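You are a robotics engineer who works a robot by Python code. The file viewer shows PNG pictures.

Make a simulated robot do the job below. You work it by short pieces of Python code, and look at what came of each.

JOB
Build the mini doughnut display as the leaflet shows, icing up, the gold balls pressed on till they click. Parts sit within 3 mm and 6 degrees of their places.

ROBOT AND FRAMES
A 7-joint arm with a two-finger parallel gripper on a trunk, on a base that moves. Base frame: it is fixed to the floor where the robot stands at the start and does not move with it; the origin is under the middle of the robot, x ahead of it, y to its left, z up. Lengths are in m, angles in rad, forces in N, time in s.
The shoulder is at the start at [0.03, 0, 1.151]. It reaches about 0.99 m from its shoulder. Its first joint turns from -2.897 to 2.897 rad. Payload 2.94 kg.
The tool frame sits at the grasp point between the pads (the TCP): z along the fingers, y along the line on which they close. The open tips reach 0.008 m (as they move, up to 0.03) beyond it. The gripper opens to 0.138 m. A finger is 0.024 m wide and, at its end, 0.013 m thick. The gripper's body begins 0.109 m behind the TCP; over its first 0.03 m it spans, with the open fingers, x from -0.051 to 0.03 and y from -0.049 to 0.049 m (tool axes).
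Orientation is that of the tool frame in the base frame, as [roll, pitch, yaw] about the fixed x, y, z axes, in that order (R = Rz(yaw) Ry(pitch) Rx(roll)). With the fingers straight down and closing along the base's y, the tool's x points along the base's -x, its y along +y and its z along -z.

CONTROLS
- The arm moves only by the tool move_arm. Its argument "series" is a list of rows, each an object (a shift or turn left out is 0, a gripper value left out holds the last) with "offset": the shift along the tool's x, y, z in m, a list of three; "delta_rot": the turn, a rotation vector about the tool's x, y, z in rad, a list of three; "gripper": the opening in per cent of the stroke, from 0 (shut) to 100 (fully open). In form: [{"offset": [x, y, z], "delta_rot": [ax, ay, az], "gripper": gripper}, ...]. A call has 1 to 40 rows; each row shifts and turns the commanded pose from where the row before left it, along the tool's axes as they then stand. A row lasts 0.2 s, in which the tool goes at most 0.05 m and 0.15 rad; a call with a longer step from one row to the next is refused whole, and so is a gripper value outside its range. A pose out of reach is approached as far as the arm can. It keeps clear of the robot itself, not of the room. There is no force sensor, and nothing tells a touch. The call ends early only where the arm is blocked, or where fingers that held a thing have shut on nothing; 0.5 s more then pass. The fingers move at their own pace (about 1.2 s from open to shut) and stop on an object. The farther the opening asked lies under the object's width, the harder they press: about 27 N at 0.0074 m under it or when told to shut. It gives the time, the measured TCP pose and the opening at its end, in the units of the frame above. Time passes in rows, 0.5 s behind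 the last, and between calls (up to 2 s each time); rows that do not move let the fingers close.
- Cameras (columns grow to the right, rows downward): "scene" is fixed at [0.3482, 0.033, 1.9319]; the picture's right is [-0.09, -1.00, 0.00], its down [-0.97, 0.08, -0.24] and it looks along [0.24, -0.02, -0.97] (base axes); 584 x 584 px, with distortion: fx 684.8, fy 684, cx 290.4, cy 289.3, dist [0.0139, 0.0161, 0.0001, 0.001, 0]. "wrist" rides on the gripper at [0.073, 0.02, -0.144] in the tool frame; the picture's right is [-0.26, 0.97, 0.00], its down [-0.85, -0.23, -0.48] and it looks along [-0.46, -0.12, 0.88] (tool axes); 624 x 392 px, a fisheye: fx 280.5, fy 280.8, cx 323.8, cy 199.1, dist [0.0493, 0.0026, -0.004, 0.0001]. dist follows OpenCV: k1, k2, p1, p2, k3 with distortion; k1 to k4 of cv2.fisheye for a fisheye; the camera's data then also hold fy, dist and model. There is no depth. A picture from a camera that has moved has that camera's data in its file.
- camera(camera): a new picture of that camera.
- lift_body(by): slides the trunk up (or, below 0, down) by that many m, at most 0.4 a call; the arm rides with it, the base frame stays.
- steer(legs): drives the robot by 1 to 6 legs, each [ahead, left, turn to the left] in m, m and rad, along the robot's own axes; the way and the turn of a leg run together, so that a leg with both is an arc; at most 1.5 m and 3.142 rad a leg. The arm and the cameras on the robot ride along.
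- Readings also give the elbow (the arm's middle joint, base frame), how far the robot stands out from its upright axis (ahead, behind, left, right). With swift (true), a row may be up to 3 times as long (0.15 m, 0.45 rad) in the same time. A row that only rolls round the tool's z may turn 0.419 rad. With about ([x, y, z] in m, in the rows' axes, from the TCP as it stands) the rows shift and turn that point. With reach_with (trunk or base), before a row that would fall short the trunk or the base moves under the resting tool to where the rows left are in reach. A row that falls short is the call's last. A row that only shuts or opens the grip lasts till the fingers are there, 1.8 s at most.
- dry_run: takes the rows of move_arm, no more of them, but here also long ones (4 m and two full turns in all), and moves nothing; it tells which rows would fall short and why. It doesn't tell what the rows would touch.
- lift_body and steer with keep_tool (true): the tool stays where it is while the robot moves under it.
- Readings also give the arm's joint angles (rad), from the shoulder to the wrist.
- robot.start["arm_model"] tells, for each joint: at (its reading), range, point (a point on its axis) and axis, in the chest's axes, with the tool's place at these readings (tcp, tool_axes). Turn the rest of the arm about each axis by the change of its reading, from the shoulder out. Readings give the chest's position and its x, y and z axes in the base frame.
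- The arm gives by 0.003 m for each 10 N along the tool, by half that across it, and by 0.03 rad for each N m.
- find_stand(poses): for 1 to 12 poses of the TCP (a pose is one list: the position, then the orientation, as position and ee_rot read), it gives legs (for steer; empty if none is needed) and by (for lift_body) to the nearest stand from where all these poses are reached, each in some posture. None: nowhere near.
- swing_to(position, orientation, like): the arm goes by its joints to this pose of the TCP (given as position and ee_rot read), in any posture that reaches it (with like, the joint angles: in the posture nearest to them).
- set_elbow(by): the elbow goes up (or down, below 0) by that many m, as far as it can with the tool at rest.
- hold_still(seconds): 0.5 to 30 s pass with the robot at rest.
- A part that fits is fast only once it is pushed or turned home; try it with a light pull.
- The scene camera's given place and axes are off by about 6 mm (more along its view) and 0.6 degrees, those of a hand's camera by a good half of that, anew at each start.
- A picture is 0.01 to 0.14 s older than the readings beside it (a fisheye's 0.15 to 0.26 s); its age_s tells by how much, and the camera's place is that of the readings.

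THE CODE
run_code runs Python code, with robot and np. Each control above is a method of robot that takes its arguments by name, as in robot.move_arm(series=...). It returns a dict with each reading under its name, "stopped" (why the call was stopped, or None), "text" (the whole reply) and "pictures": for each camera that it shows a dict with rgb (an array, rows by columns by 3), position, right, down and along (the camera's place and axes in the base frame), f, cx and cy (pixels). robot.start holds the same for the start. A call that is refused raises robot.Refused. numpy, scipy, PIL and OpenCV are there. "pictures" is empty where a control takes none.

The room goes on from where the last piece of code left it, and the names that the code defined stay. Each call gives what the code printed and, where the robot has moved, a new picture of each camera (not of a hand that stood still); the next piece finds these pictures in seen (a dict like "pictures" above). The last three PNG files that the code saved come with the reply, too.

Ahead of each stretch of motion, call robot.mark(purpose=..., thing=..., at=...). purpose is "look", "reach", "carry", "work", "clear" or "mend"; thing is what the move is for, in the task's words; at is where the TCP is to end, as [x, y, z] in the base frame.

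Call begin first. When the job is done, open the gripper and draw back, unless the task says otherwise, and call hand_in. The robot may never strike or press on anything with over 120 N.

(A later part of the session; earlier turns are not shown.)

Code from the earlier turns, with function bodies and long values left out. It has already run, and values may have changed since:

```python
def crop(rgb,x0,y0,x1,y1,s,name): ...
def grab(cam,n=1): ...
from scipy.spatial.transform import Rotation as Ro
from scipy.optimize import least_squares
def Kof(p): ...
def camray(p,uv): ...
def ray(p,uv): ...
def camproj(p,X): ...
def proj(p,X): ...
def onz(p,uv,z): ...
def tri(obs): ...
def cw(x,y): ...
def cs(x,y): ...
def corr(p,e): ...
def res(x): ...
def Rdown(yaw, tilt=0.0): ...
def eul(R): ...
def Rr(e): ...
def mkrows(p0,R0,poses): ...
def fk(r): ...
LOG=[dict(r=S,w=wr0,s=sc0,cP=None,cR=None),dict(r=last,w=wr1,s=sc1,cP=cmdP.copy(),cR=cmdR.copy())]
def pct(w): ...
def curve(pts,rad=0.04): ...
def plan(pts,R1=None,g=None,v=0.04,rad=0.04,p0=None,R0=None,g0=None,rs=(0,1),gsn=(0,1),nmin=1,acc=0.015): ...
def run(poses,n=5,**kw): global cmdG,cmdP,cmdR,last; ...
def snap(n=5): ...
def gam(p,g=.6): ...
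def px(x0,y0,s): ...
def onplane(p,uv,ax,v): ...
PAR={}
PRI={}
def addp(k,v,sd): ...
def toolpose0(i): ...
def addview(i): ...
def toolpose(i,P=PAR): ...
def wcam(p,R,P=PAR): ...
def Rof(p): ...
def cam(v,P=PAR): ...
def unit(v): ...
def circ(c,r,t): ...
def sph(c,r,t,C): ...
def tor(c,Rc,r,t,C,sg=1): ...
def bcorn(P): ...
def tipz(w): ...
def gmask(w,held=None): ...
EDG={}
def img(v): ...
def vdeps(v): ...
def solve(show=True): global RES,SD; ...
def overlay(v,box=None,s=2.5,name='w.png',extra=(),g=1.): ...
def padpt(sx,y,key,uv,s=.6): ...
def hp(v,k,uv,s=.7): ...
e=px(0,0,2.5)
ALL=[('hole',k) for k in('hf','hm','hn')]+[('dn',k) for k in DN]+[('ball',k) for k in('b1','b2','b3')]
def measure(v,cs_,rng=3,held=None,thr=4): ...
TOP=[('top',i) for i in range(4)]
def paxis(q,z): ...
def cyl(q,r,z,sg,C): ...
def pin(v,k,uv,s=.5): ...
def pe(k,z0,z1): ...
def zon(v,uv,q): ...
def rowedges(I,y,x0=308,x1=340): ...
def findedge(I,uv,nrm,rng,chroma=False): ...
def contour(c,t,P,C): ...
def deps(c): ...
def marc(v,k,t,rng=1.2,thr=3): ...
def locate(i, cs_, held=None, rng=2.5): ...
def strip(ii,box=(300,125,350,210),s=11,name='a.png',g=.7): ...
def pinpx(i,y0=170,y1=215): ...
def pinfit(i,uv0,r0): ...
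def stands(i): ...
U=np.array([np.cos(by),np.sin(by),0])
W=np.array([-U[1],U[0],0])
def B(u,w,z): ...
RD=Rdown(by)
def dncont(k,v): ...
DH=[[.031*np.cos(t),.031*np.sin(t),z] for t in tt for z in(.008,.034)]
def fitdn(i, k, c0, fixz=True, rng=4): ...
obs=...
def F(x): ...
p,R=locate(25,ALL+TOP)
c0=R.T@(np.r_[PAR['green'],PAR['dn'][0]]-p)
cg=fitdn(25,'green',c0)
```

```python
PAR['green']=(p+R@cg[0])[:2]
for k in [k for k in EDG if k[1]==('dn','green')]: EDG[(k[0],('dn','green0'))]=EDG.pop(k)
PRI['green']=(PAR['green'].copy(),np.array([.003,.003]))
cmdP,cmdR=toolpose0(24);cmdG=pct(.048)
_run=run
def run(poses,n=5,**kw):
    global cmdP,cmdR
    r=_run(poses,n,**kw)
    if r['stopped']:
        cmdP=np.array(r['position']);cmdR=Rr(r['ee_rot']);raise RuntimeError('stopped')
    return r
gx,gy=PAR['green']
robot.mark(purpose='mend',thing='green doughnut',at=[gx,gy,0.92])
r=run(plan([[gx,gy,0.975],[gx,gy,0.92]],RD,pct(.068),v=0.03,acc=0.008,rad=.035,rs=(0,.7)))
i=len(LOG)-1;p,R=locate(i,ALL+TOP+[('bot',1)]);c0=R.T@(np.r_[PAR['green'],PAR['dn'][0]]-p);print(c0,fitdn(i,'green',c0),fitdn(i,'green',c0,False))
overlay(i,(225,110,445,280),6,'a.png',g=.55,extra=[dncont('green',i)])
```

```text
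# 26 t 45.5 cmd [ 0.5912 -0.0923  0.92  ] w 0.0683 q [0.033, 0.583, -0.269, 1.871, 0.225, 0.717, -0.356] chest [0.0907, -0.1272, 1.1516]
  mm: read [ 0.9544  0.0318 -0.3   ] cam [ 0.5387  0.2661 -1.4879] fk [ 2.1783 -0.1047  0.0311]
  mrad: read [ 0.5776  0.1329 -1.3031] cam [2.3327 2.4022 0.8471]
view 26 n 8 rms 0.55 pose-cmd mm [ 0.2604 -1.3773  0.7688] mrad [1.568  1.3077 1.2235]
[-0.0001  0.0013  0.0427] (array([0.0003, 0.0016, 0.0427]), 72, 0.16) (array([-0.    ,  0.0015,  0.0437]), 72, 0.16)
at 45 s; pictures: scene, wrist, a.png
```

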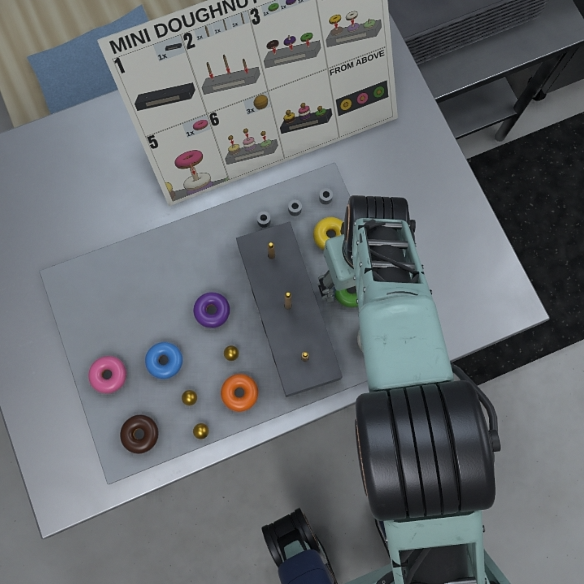

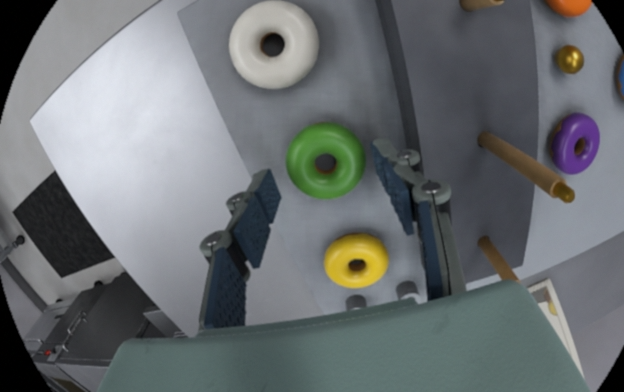

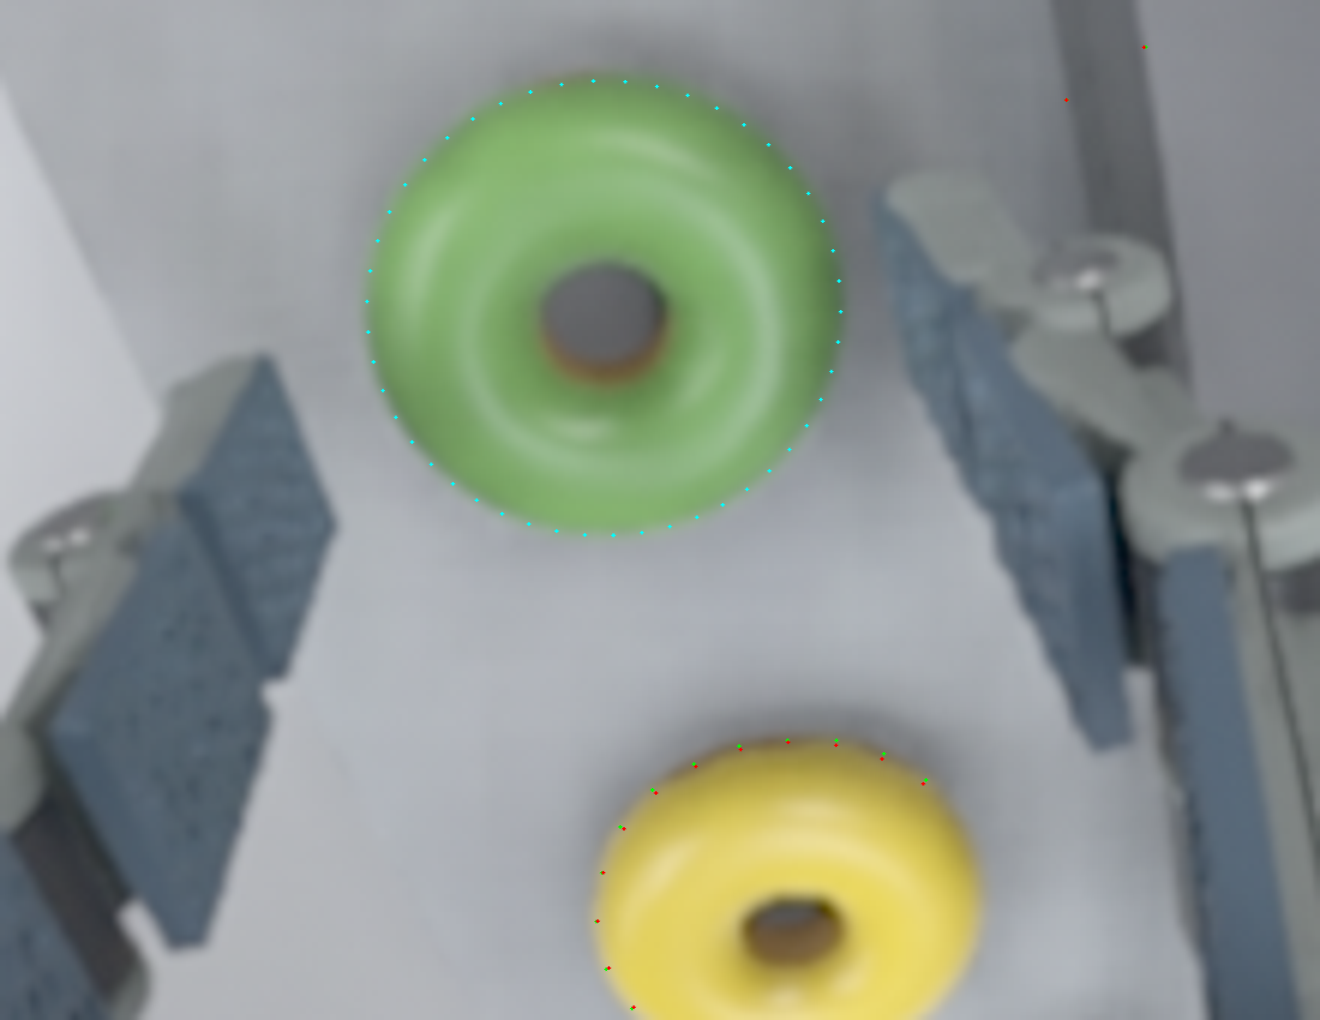

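```python
g=cmdP+cmdR@[0.0002,0.0011,0];g[2]=0.8944
robot.mark(purpose='mend',thing='green doughnut',at=list(g))
ps=plan([g],v=.015,acc=.007);ps+=[(g,RD,pct(.050)),(g,RD,None)]
r=run(ps);print(r['chest axes'])
i=len(LOG)-1;p,R=locate(i,ALL+TOP+[('bot',1)],DH);c0=R.T@(np.r_[PAR['green'],PAR['dn'][0]]-p);print(c0);ig=i
overlay(i,(225,110,445,280),6,'a.png',g=.55,extra=[dncont('green',i)])
```

```text
# 27 t 47.6 cmd [ 0.5908 -0.0913  0.8944] w 0.0522 q [0.042, 0.62, -0.253, 1.883, 0.239, 0.663, -0.365] chest [0.0888, -0.1277, 1.1519]
  mm: read [-0.0033  0.905   4.7   ] cam [-1.9381 -0.2175  3.8784] fk [ 0.3869 -0.1075  5.639 ]
  mrad: read [ 2.6759 -4.514  -0.2992] cam [ 2.0537 -3.7479 -0.6883]
[[0.9551, 0.2964, 0.0012], [-0.2964, 0.9551, -0.0003], [-0.0012, -0.0001, 1.0]]
view 27 n 6 rms 0.44 pose-cmd mm [-0.8044 -0.3845  4.3468] mrad [ 2.1099 -4.5906  0.3451]
[-0.001  -0.0009  0.0207]
at 48 s; pictures: scene, wrist, a.png
```

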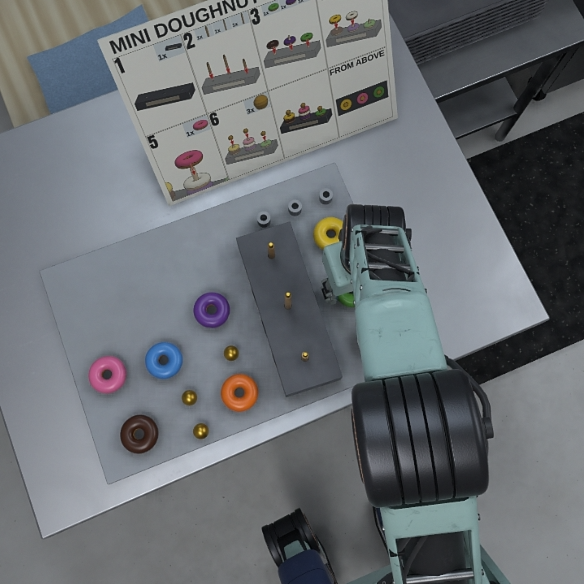

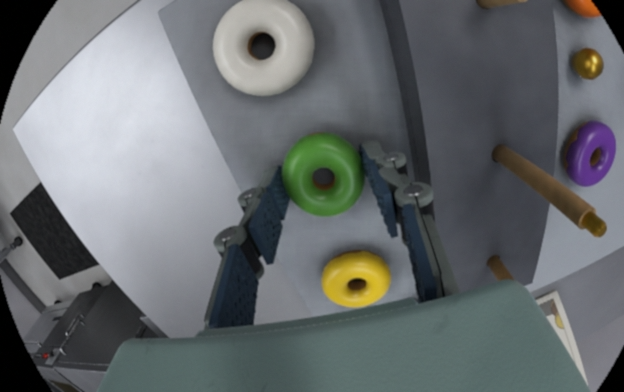

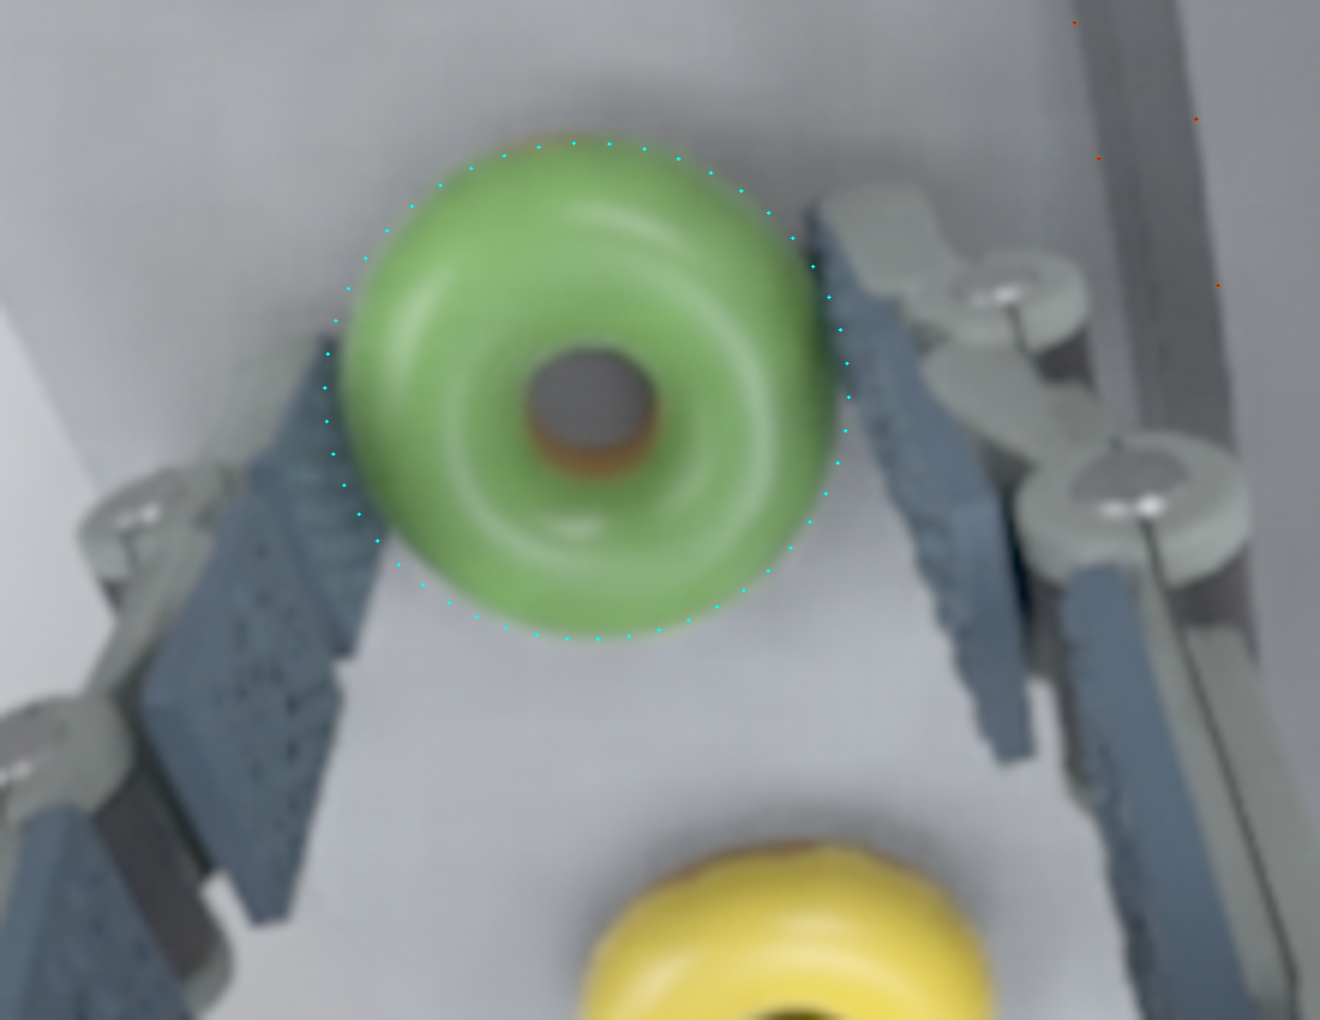

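```python
g=cmdP.copy();g[2]=0.915
robot.mark(purpose='carry',thing='green doughnut',at=list(g))
r=run(plan([g],v=.007,acc=.005));print(r['chest axes'])
i=len(LOG)-1;p,R=locate(i,ALL+TOP+[('bot',1)],DH)
strip([ig,i],(255,105,395,235),5)
```

```text
# 28 t 49.0 cmd [ 0.5908 -0.0913  0.915 ] w 0.0509 q [0.035, 0.586, -0.262, 1.88, 0.227, 0.698, -0.354] chest [0.0905, -0.1268, 1.1513]
  mm: read [ 0.6967 -0.395   0.1   ] cam [ 0.5135 -0.0729  0.1953] fk [1.9802 0.9285 0.7766]
  mrad: read [ 2.6759 -4.514  -0.2992] cam [ 3.3413 -2.6995  0.0919]
[[0.9551, 0.2964, 0.0], [-0.2964, 0.9551, 0.0], [0.0, 0.0, 1.0]]
view 28 n 7 rms 0.37 pose-cmd mm [ 0.2472 -0.4622 -0.1303] mrad [ 2.5991 -3.9638  0.6039]
at 49 s; pictures: scene, wrist, a.png
```

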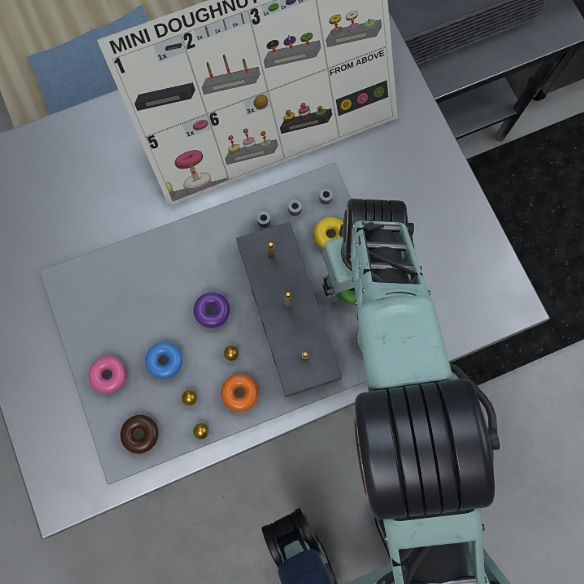

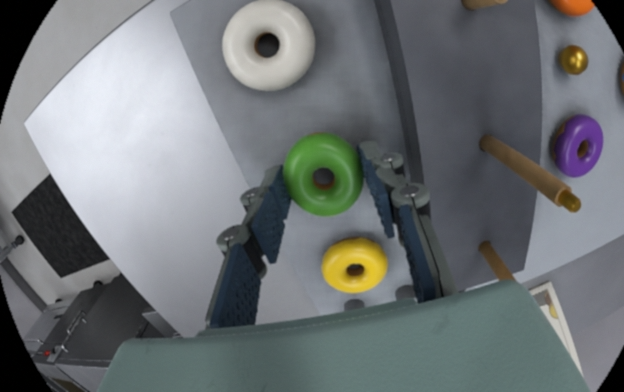

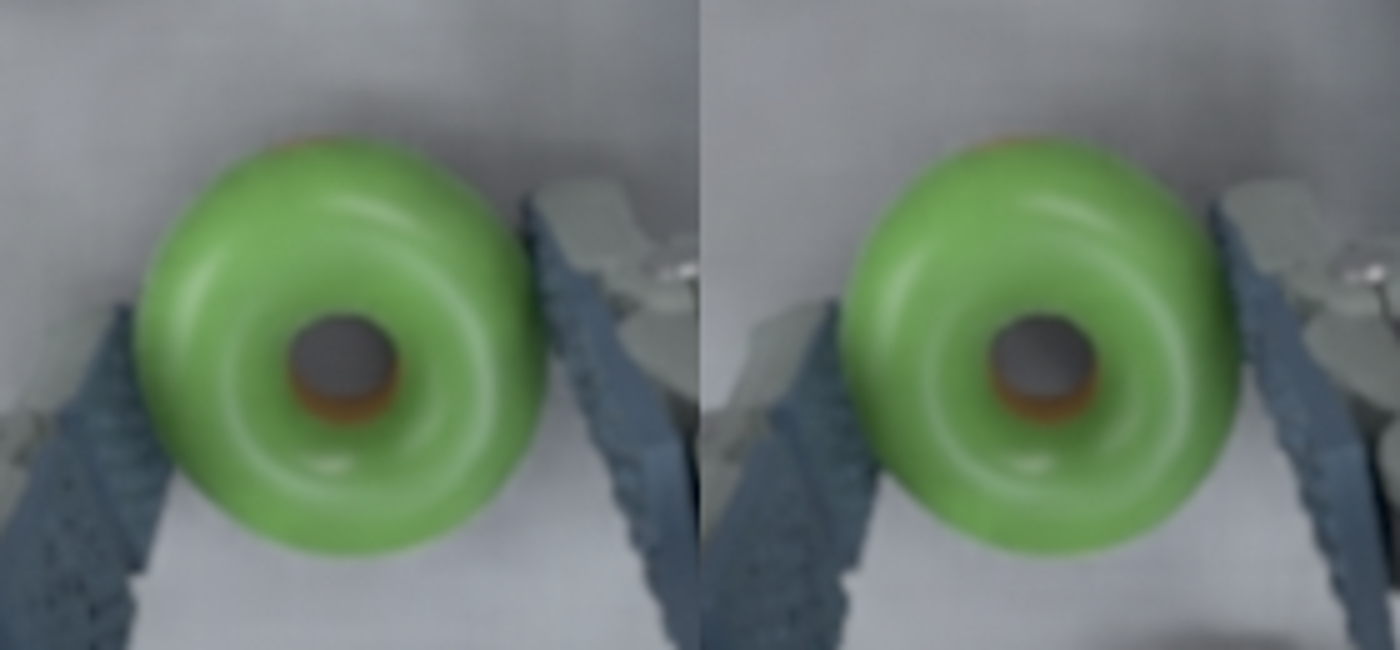

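```python
last=robot.hold_still(seconds=1.0);snap();i=len(LOG)-1
strip([28,i],(255,105,395,235),5)
```

```text
# 29 t 50.0 cmd [ 0.5908 -0.0913  0.915 ] w 0.0509 q [0.035, 0.586, -0.262, 1.88, 0.227, 0.698, -0.354] chest [0.0905, -0.1268, 1.1513]
  mm: read [ 0.6967 -0.395   0.    ] cam [ 0.5296 -0.0651  0.2036] fk [1.9802 0.9285 0.7766]
  mrad: read [ 2.6759 -4.514  -0.2992] cam [ 3.3826 -2.8112  0.1168]
at 50 s; pictures: scene, wrist, a.png
```

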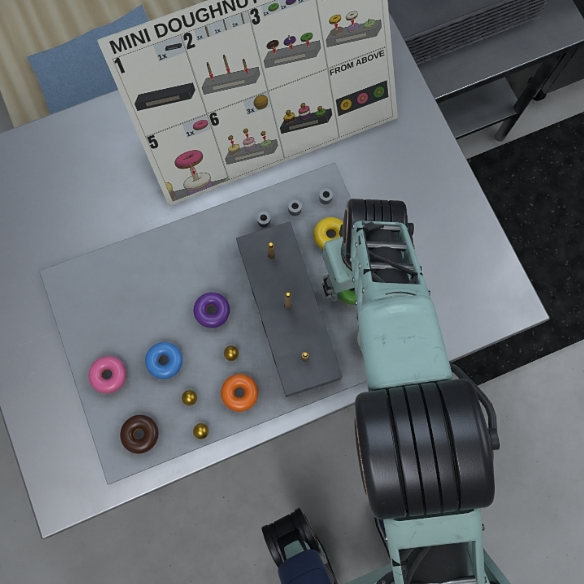

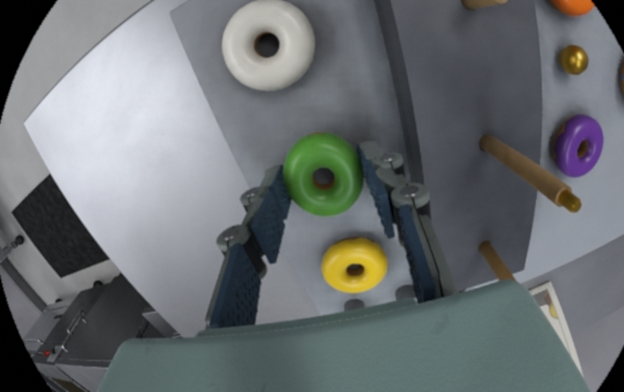

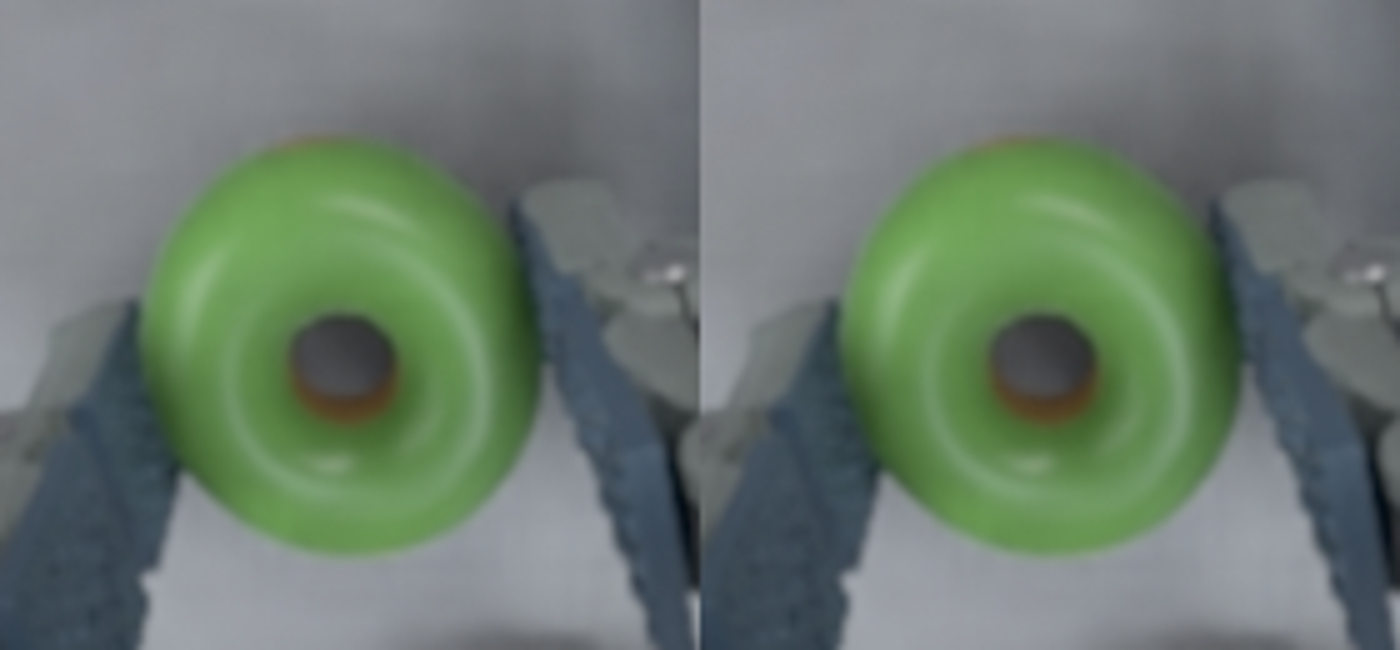

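```python
cmdR=Ro.from_rotvec([.002,-.002,0]).as_matrix()@cmdR
hx,hy=PAR['hn']+[.0002,0]
robot.mark(purpose='carry',thing='green doughnut',at=[hx,hy,0.982])
ps=plan([[cmdP[0],cmdP[1],0.955],B(-.07,-.07,.99),[hx,hy,0.994],[hx,hy,0.982]],RD,v=0.02,acc=0.005,rad=[.02,.04,.012])
r=run(ps)
i=len(LOG)-1;p,R=locate(i,ALL+TOP,DH);print('post in tool',R.T@(np.r_[PAR['hn'],.946]-p),fitdn(i,'green',[0,0,.02]))
strip([29,i],(255,105,395,235),5)
```

```text
# 30 t 53.1 cmd [ 0.4839 -0.0075  0.982 ] w 0.0509 q [-0.225, 0.262, -0.258, 2.157, 0.099, 0.735, -0.024] chest [0.0905, -0.1269, 1.1513]
  mm: read [ 0.2961 -0.2205 -1.2   ] cam [ 1.1306  0.181  -1.1095] fk [ 1.0775  0.3308 -0.7578]
  mrad: read [ 0.5775  0.1332 -0.3031] cam [0.8785 2.7423 0.5385]
view 30 n 11 rms 0.42 pose-cmd mm [-0.0436 -0.1506 -0.465 ] mrad [-0.6553  1.4452  1.0126]
post in tool [0.0001 0.0002 0.0355] (array([-0.0005,  0.0007,  0.02  ]), 35, 0.86)
at 53 s; pictures: scene, wrist, a.png
```

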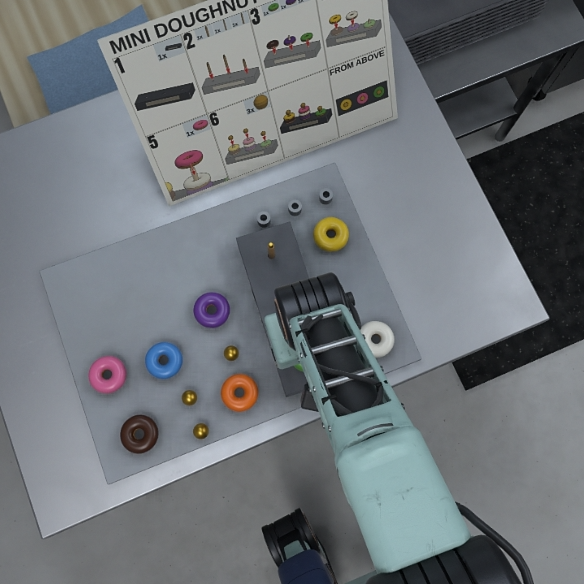

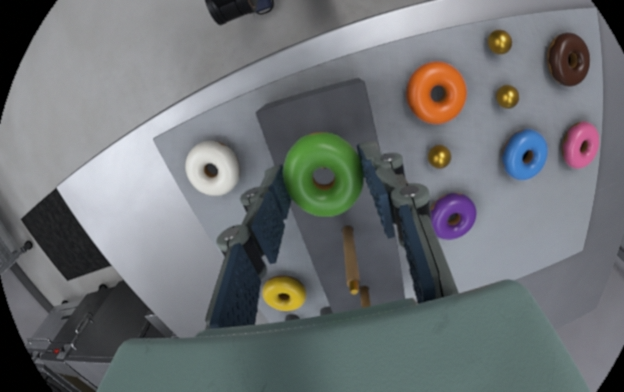

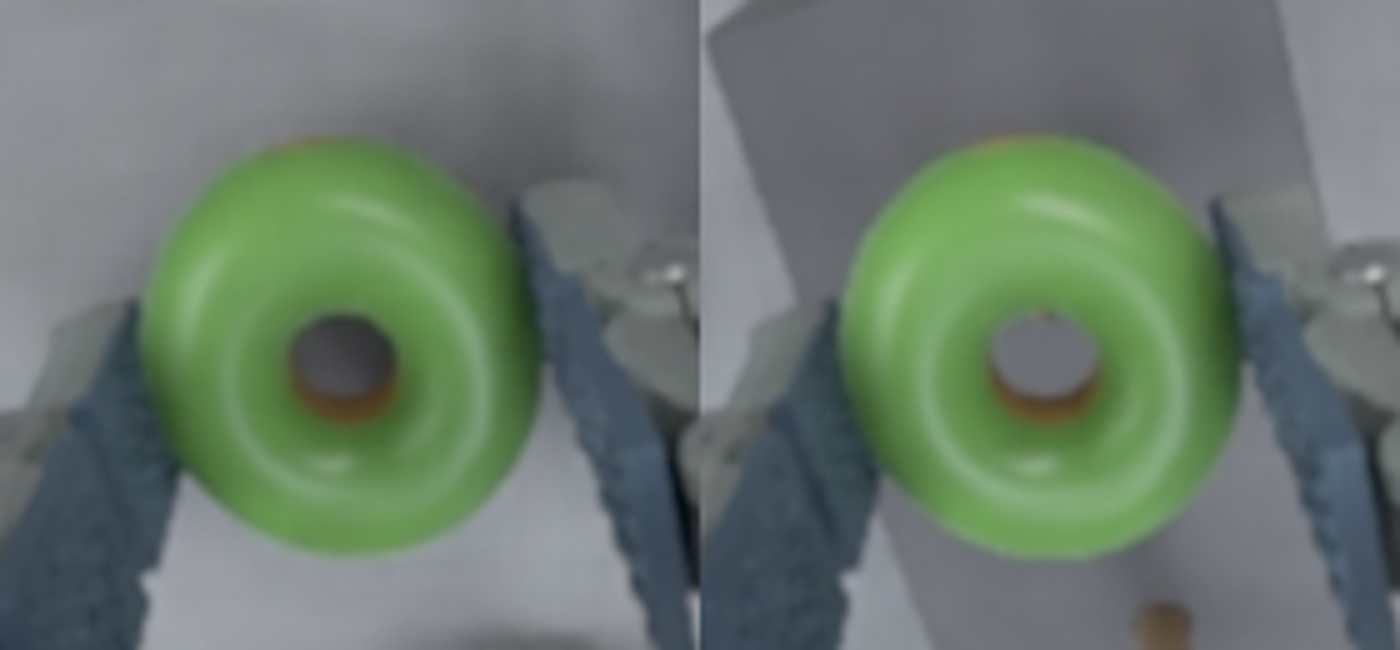

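```python
g=cmdP+[-.0006,-.0002,0];g[2]=0.9385
robot.mark(purpose='carry',thing='green doughnut',at=list(g))
r=run(plan([g],v=.012,acc=.005));print(r['chest axes'])
i=len(LOG)-1;p,R=locate(i,ALL+TOP,DH);print('post in tool',R.T@(np.r_[PAR['hn'],.906]-p),fitdn(i,'green',[0,0,.02]))
strip([30,i],(255,105,395,235),5)
```

```text
# 31 t 54.6 cmd [ 0.4833 -0.0077  0.9385] w 0.0509 q [-0.202, 0.353, -0.234, 2.187, 0.14, 0.614, -0.059] chest [0.0902, -0.127, 1.1514]
  mm: read [0.1961 0.4795 0.4   ] cam [0.2444 0.1511 1.7533] fk [1.763  1.1186 1.0912]
  mrad: read [ 1.0271 -1.8156 -0.3026] cam [1.3825 0.5643 0.5057]
[[0.9551, 0.2964, 0.0004], [-0.2964, 0.9551, 0.0], [-0.0004, -0.0001, 1.0]]
view 31 n 10 rms 0.33 pose-cmd mm [0.1164 0.4989 0.7374] mrad [ 1.0414 -0.3426  0.5367]
post in tool [-0.0002 -0.0004  0.0332] (array([-0.0003,  0.0003,  0.02  ]), 38, 0.89)
at 55 s; pictures: scene, wrist, a.png
```

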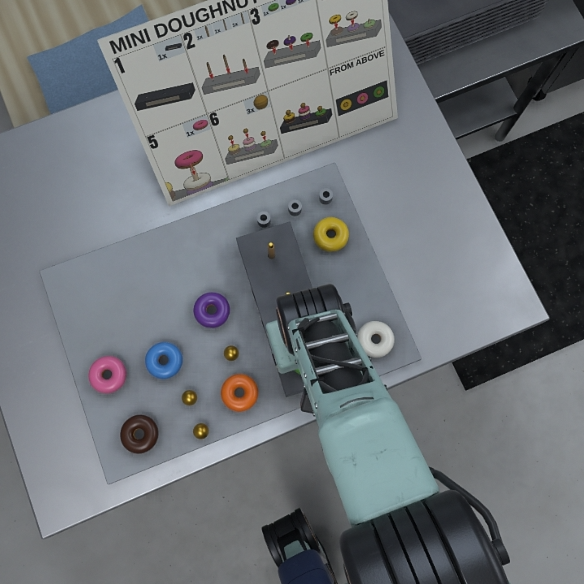

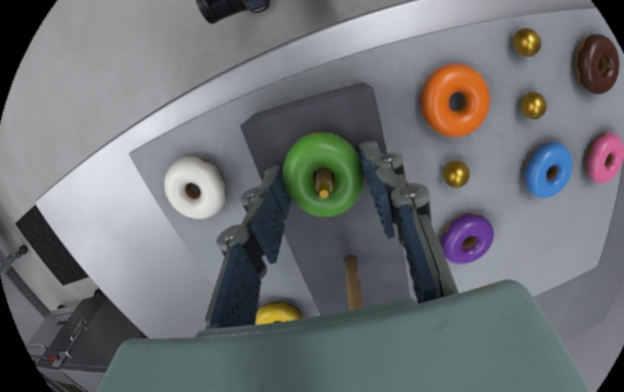

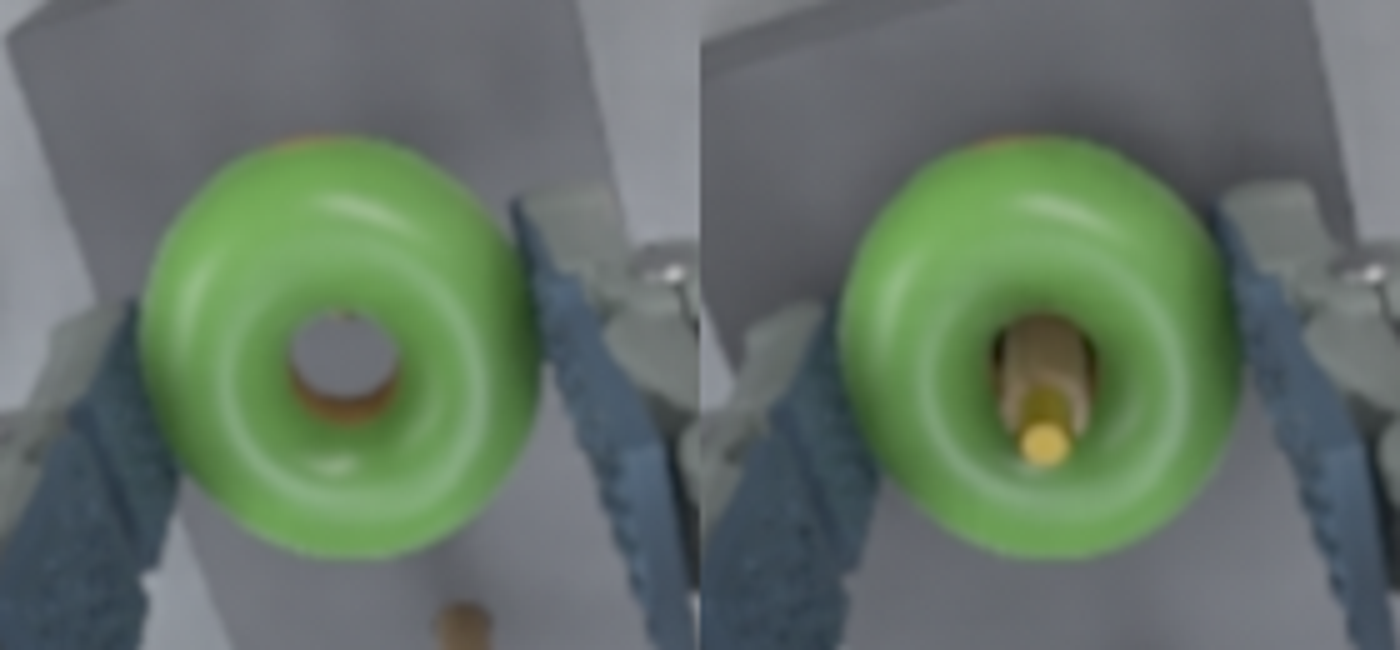

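```python
OPEN=pct(.068);GR=pct(.0505);ZG=0.9003
robot.mark(purpose='clear',thing='green doughnut',at=list(cmdP))
r=run([(cmdP,cmdR,OPEN)],n=0)
gx,gy=PAR['purple']+[-.0005,0]
robot.mark(purpose='reach',thing='purple doughnut',at=[gx,gy,ZG])
ps=plan([[cmdP[0],cmdP[1],1.0],B(-.055,.08,.995),[gx,gy,0.97],[gx,gy,ZG]],RD,v=0.03,acc=0.008,rad=[.018,.04,.025])
ps+=[(ps[-1][0],RD,GR)]
r=run(ps);print(r['chest axes'])
ALL.remove(('dn','purple'))
i=len(LOG)-1;p,R=locate(i,ALL+TOP+[('bot',3)],DH);c0=R.T@(np.r_[PAR['purple'],PAR['dn'][0]]-p);print(c0,fitdn(i,'purple',c0));ig=i
overlay(i,g=.7,extra=[dncont('purple',i)])
```

```text
t 55.4 cmd [ 0.4833 -0.0077  0.9385] read-cmd [-0.4039  0.0795 -1.2   ] w 0.0683
# 32 t 59.2 cmd [0.575  0.1325 0.9003] w 0.0518 q [-0.333, 0.71, -0.182, 1.689, 0.171, 0.759, 0.143] chest [0.0903, -0.1268, 1.1515]
  mm: read [ 1.3077 -0.6639 -0.7   ] cam [ 0.6099 -0.2653 -1.0283] fk [ 2.4461 -0.3222 -0.5143]
  mrad: read [-1.5515 -0.3596  1.6969] cam [0.9822 2.9884 1.6276]
[[0.9551, 0.2964, 0.0002], [-0.2964, 0.9551, -0.0001], [-0.0002, 0.0001, 1.0]]
view 32 n 8 rms 0.56 pose-cmd mm [ 0.4738 -0.1851 -2.0173] mrad [-1.0792  0.555   1.7387]
[-0.0001  0.0002  0.0202] (array([ 0.0001, -0.0011,  0.0202]), 40, 0.63)
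at 59 s; pictures: scene, wrist, w.png
```

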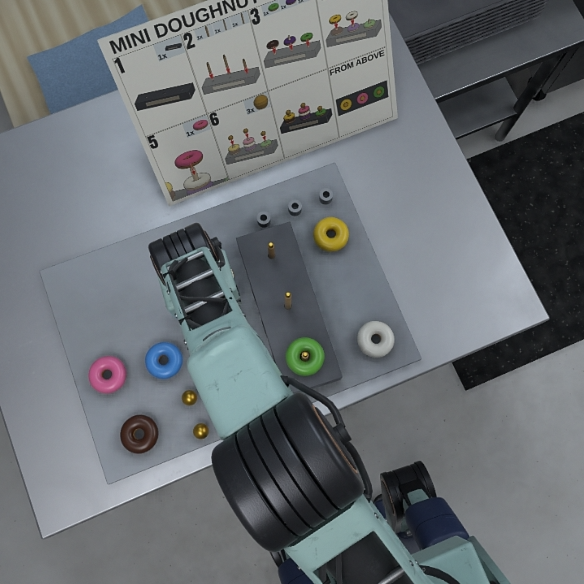

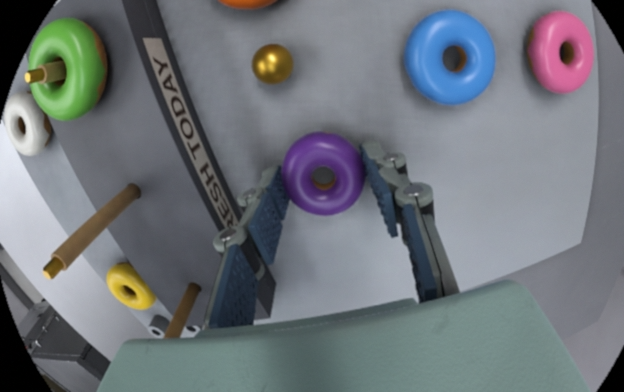

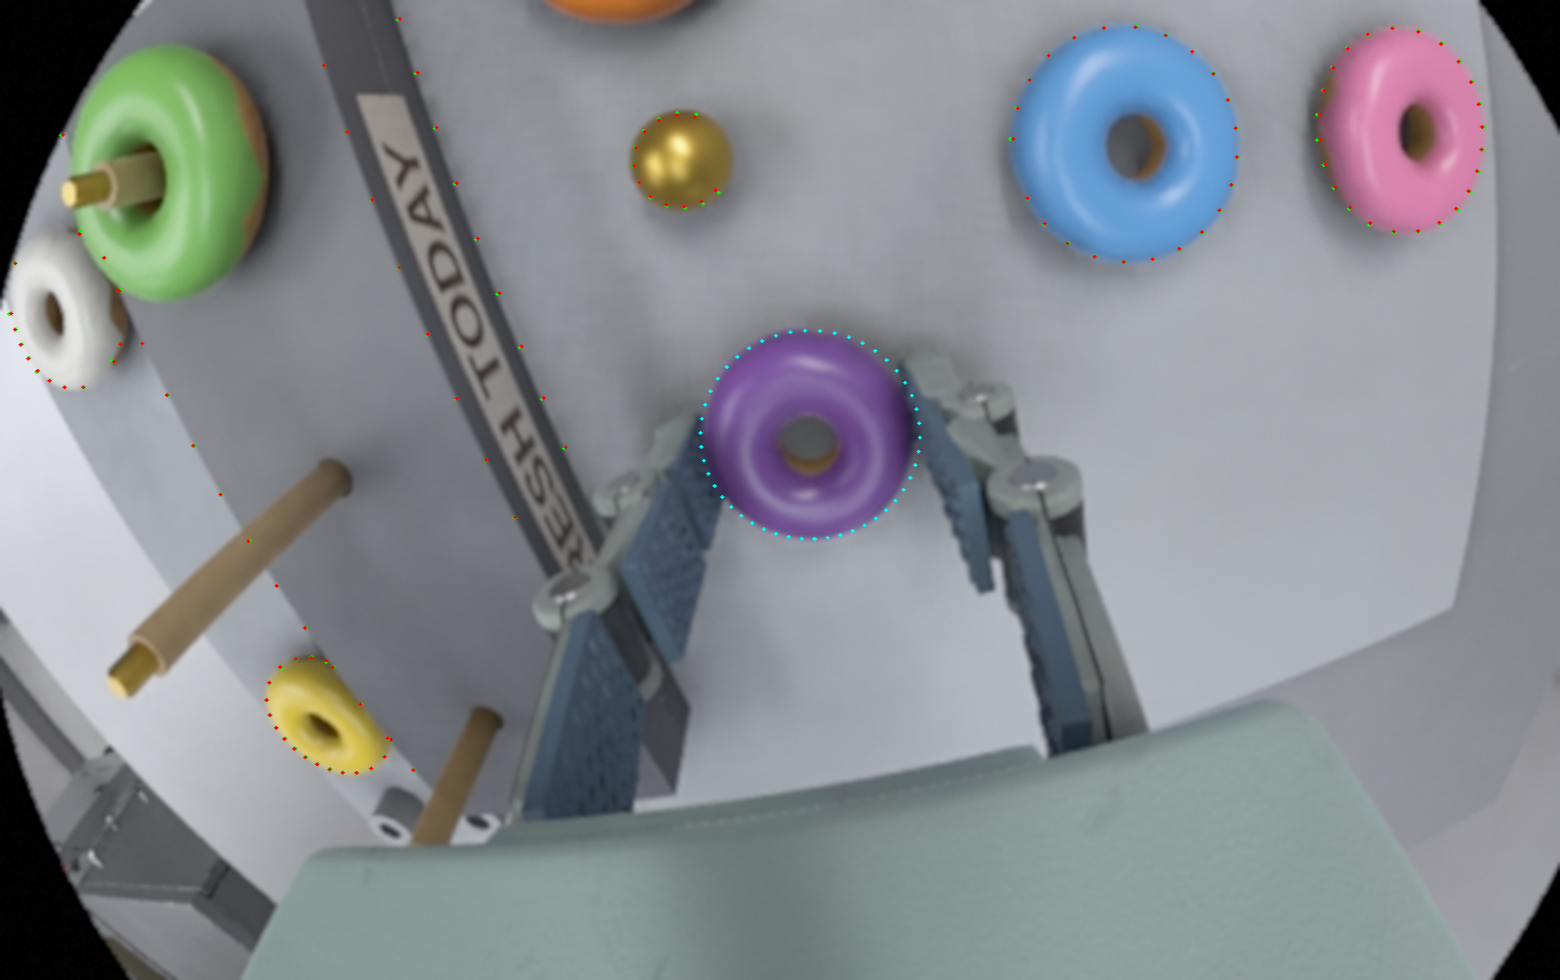

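```python
hx,hy=PAR['hm']+[-.0004,0]
robot.mark(purpose='carry',thing='purple doughnut',at=[hx,hy,1.027])
ps=plan([[cmdP[0],cmdP[1],0.96],B(.02,.07,1.037),[hx,hy,1.039],[hx,hy,1.027]],RD,v=0.02,acc=0.004,rad=[.03,.03,.012])
print(np.array([[(q[0]-B(0,0,0))@a for a in(U,W,[0,0,1])] for q in ps]))
r=run(ps)
i=len(LOG)-1;p,R=locate(i,ALL+TOP,DH);print('post in tool',R.T@(np.r_[PAR['hm'],.99]-p),fitdn(i,'purple',[0,0,.0202]))
strip([ig,i],(255,105,395,235),5)
```

```text
[[ 0.0354  0.1158  0.9031]
 [ 0.0354  0.1158  0.9098]
 [ 0.0354  0.1158  0.9204]
 [ 0.0353  0.1157  0.935 ]
 [ 0.0346  0.1133  0.9533]
 [ 0.0326  0.1074  0.972 ]
 [ 0.0295  0.0984  0.9892]
 [ 0.0262  0.0885  1.0059]
 [ 0.0226  0.0775  1.0219]
 [ 0.0178  0.0622  1.0331]
 [ 0.0124  0.0439  1.0377]
 [ 0.0072  0.0261  1.0383]
 [ 0.0031  0.0121  1.0387]
 [ 0.0003  0.0026  1.0358]
 [-0.0004  0.0002  1.0298]
 [-0.0004  0.0001  1.027 ]]
# 33 t 62.7 cmd [0.5662 0.0117 1.027 ] w 0.0514 q [-0.19, 0.384, -0.251, 1.819, 0.112, 0.956, -0.037] chest [0.0906, -0.1268, 1.1515]
  mm: read [ 0.0432  0.6012 -0.7   ] cam [-0.6551  0.4616 -1.7193] fk [ 1.0391  2.007  -1.2807]
  mrad: read [-3.4272  3.3131  0.702 ] cam [-1.3318  2.9639  0.2401]
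view 33 n 9 rms 0.43 pose-cmd mm [0.6034 0.1292 0.2821] mrad [-1.8432  2.9755  1.2258]
post in tool [ 0.0001 -0.      0.0373] (array([0.0002, 0.001 , 0.0202]), 35, 0.84)
at 63 s; pictures: scene, wrist, a.png
```

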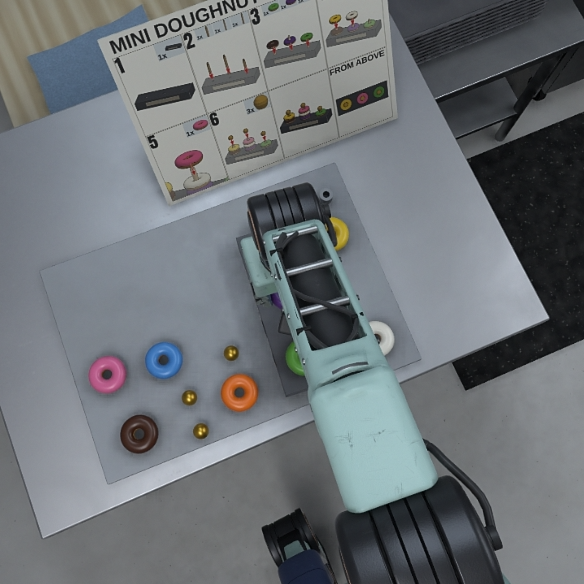

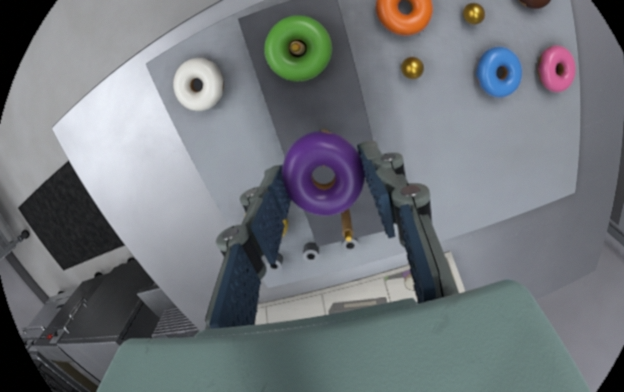

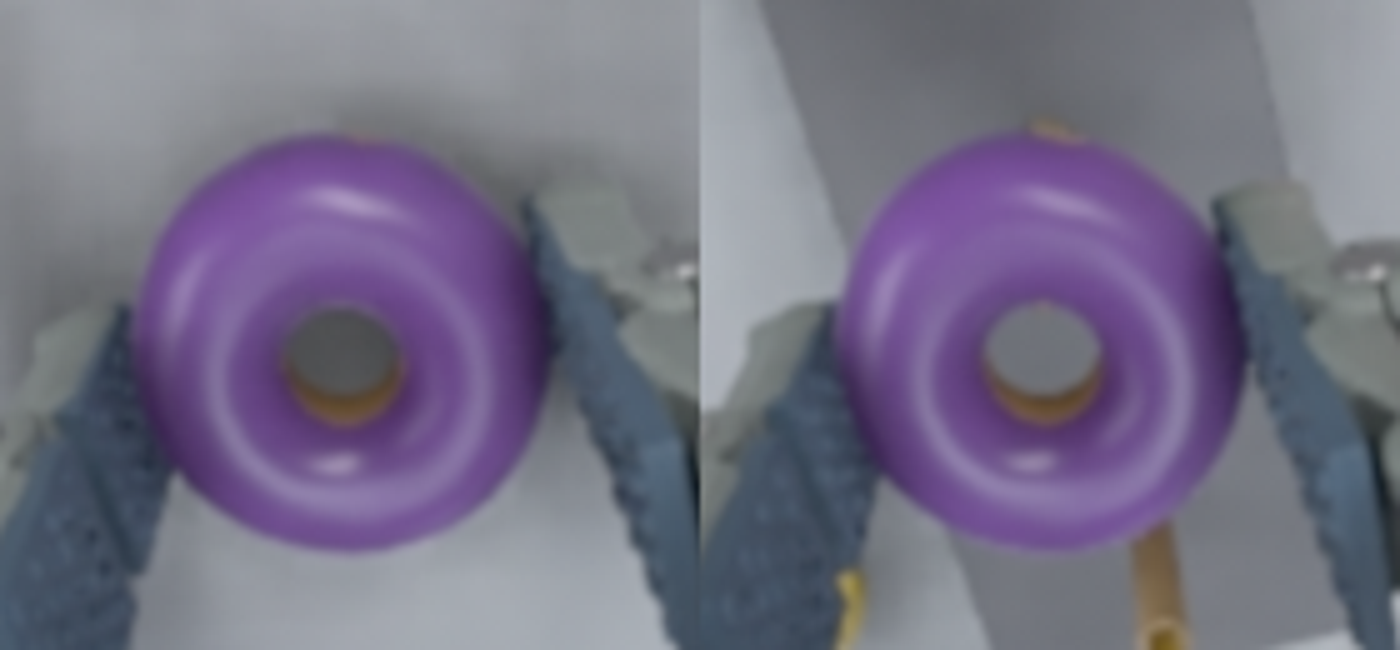

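```python
g=cmdP+[-.0004,-.0002,0];g[2]=0.9392
robot.mark(purpose='carry',thing='purple doughnut',at=list(g))
r=run(plan([g],v=.015,acc=.005));print(r['chest axes'])
i=len(LOG)-1;p,R=locate(i,ALL+TOP,DH);print('post in tool',R.T@(np.r_[PAR['hm'],.906]-p),fitdn(i,'purple',[0,0,.0202]))
strip([33,i],(255,105,395,255),5)
```

```text
# 34 t 64.7 cmd [0.5658 0.0115 0.9392] w 0.0514 q [-0.159, 0.527, -0.216, 1.888, 0.157, 0.745, -0.072] chest [0.0902, -0.127, 1.1516]
  mm: read [0.9432 2.3012 0.7   ] cam [ 0.6099  1.575  -0.0335] fk [1.9715 2.0273 0.1242]
  mrad: read [-1.2561  2.7881  2.6977] cam [-2.4054  1.8679  2.4648]
[[0.9551, 0.2964, 0.0004], [-0.2964, 0.9551, 0.0], [-0.0004, -0.0001, 1.0]]
view 34 n 7 rms 0.54 pose-cmd mm [0.9519 1.624  2.804 ] mrad [-2.1265  2.1576  2.3761]
post in tool [ 0.0004 -0.0013  0.036 ] (array([ 0.0002, -0.0007,  0.0202]), 36, 0.91)
at 65 s; pictures: scene, wrist, a.png
```

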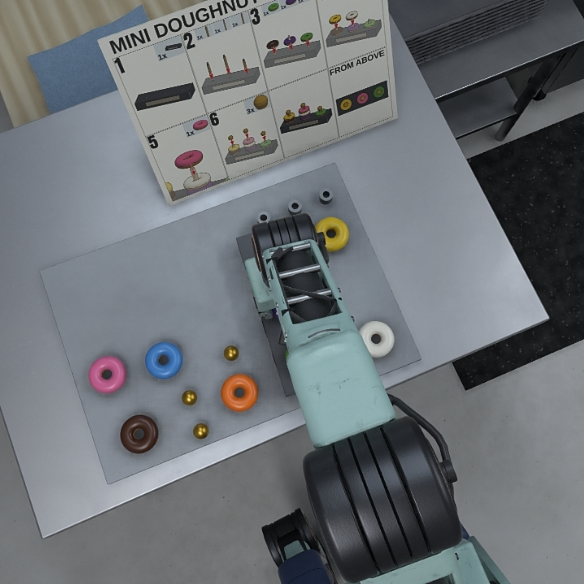

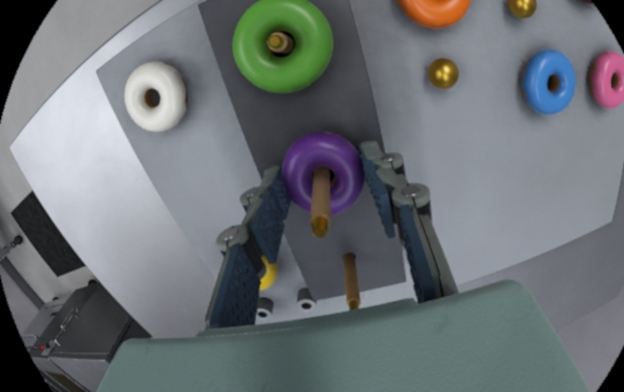

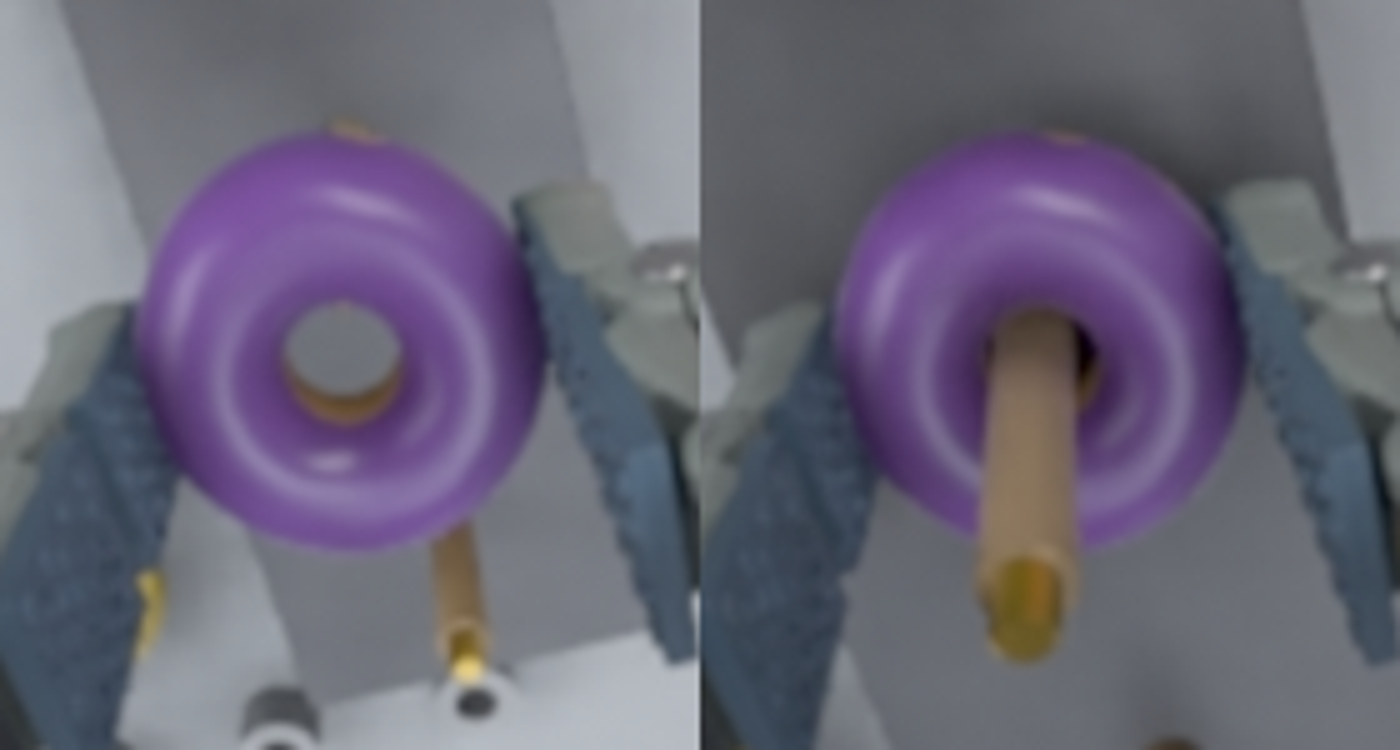

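```python
def fetch(k,prev,way,rad,open_=OPEN,dxy=(-.0005,0),zg=None):
    global ig
    robot.mark(purpose='clear',thing=prev+' doughnut',at=list(cmdP))
    run([(cmdP,cmdR,open_)],n=0)
    gx,gy=PAR[k]+dxy;zg=zg or ZG
    robot.mark(purpose='reach',thing=k+' doughnut',at=[gx,gy,zg])
    ps=plan(way+[[gx,gy,zg]],RD,v=0.035,acc=0.008,rad=rad)
    ps+=[(ps[-1][0],RD,GR)]
    r=run(ps);print(r['chest axes'])
    ALL.remove(('dn',k))
    i=len(LOG)-1;p,R=locate(i,ALL+TOP,DH);c0=R.T@(np.r_[PAR[k],PAR['dn'][0]]-p);print(c0,fitdn(i,k,c0));ig=i
    overlay(i,g=.7,extra=[dncont(k,i)])
way=[[cmdP[0],cmdP[1],1.045],[*(PAR['brown']+[-.0003,0]),.975]]
print(robot.dry_run(series=mkrows(cmdP,cmdR,plan(way+[[*PAR['brown'],ZG]],RD,v=0.035,acc=0.008,rad=[.02,.04])))['text'])
fetch('brown','purple',way,[.02,.04],dxy=(-.0003,0),zg=.9012)
```

```text
every row is in reach
t 65.5 cmd [0.5658 0.0115 0.9392] read-cmd [ 0.8432  0.4012 -1.    ] w 0.0679
# 35 t 70.1 cmd [0.3919 0.2521 0.9012] w 0.0513 q [-0.716, 0.585, -0.103, 1.92, 0.094, 0.644, 0.627] chest [0.0905, -0.1269, 1.1508]
  mm: read [-0.3432  1.1932 -1.4   ] cam [-0.182  -0.0088 -1.6954] fk [ 2.3016  1.2896 -1.1238]
  mrad: read [-0.8031  0.8404  1.6972] cam [0.2896 2.5787 1.6172]
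[[0.9551, 0.2964, 0.0], [-0.2964, 0.9551, 0.0], [0.0, 0.0, 1.0]]
view 35 n 5 rms 0.58 pose-cmd mm [ 1.198   1.4061 -2.0148] mrad [0.2566 1.9043 2.4195]
[ 0.0012 -0.0012  0.0211] (array([ 0.0012, -0.0002,  0.0211]), 41, 0.74)
at 70 s; pictures: scene, wrist, w.png
```

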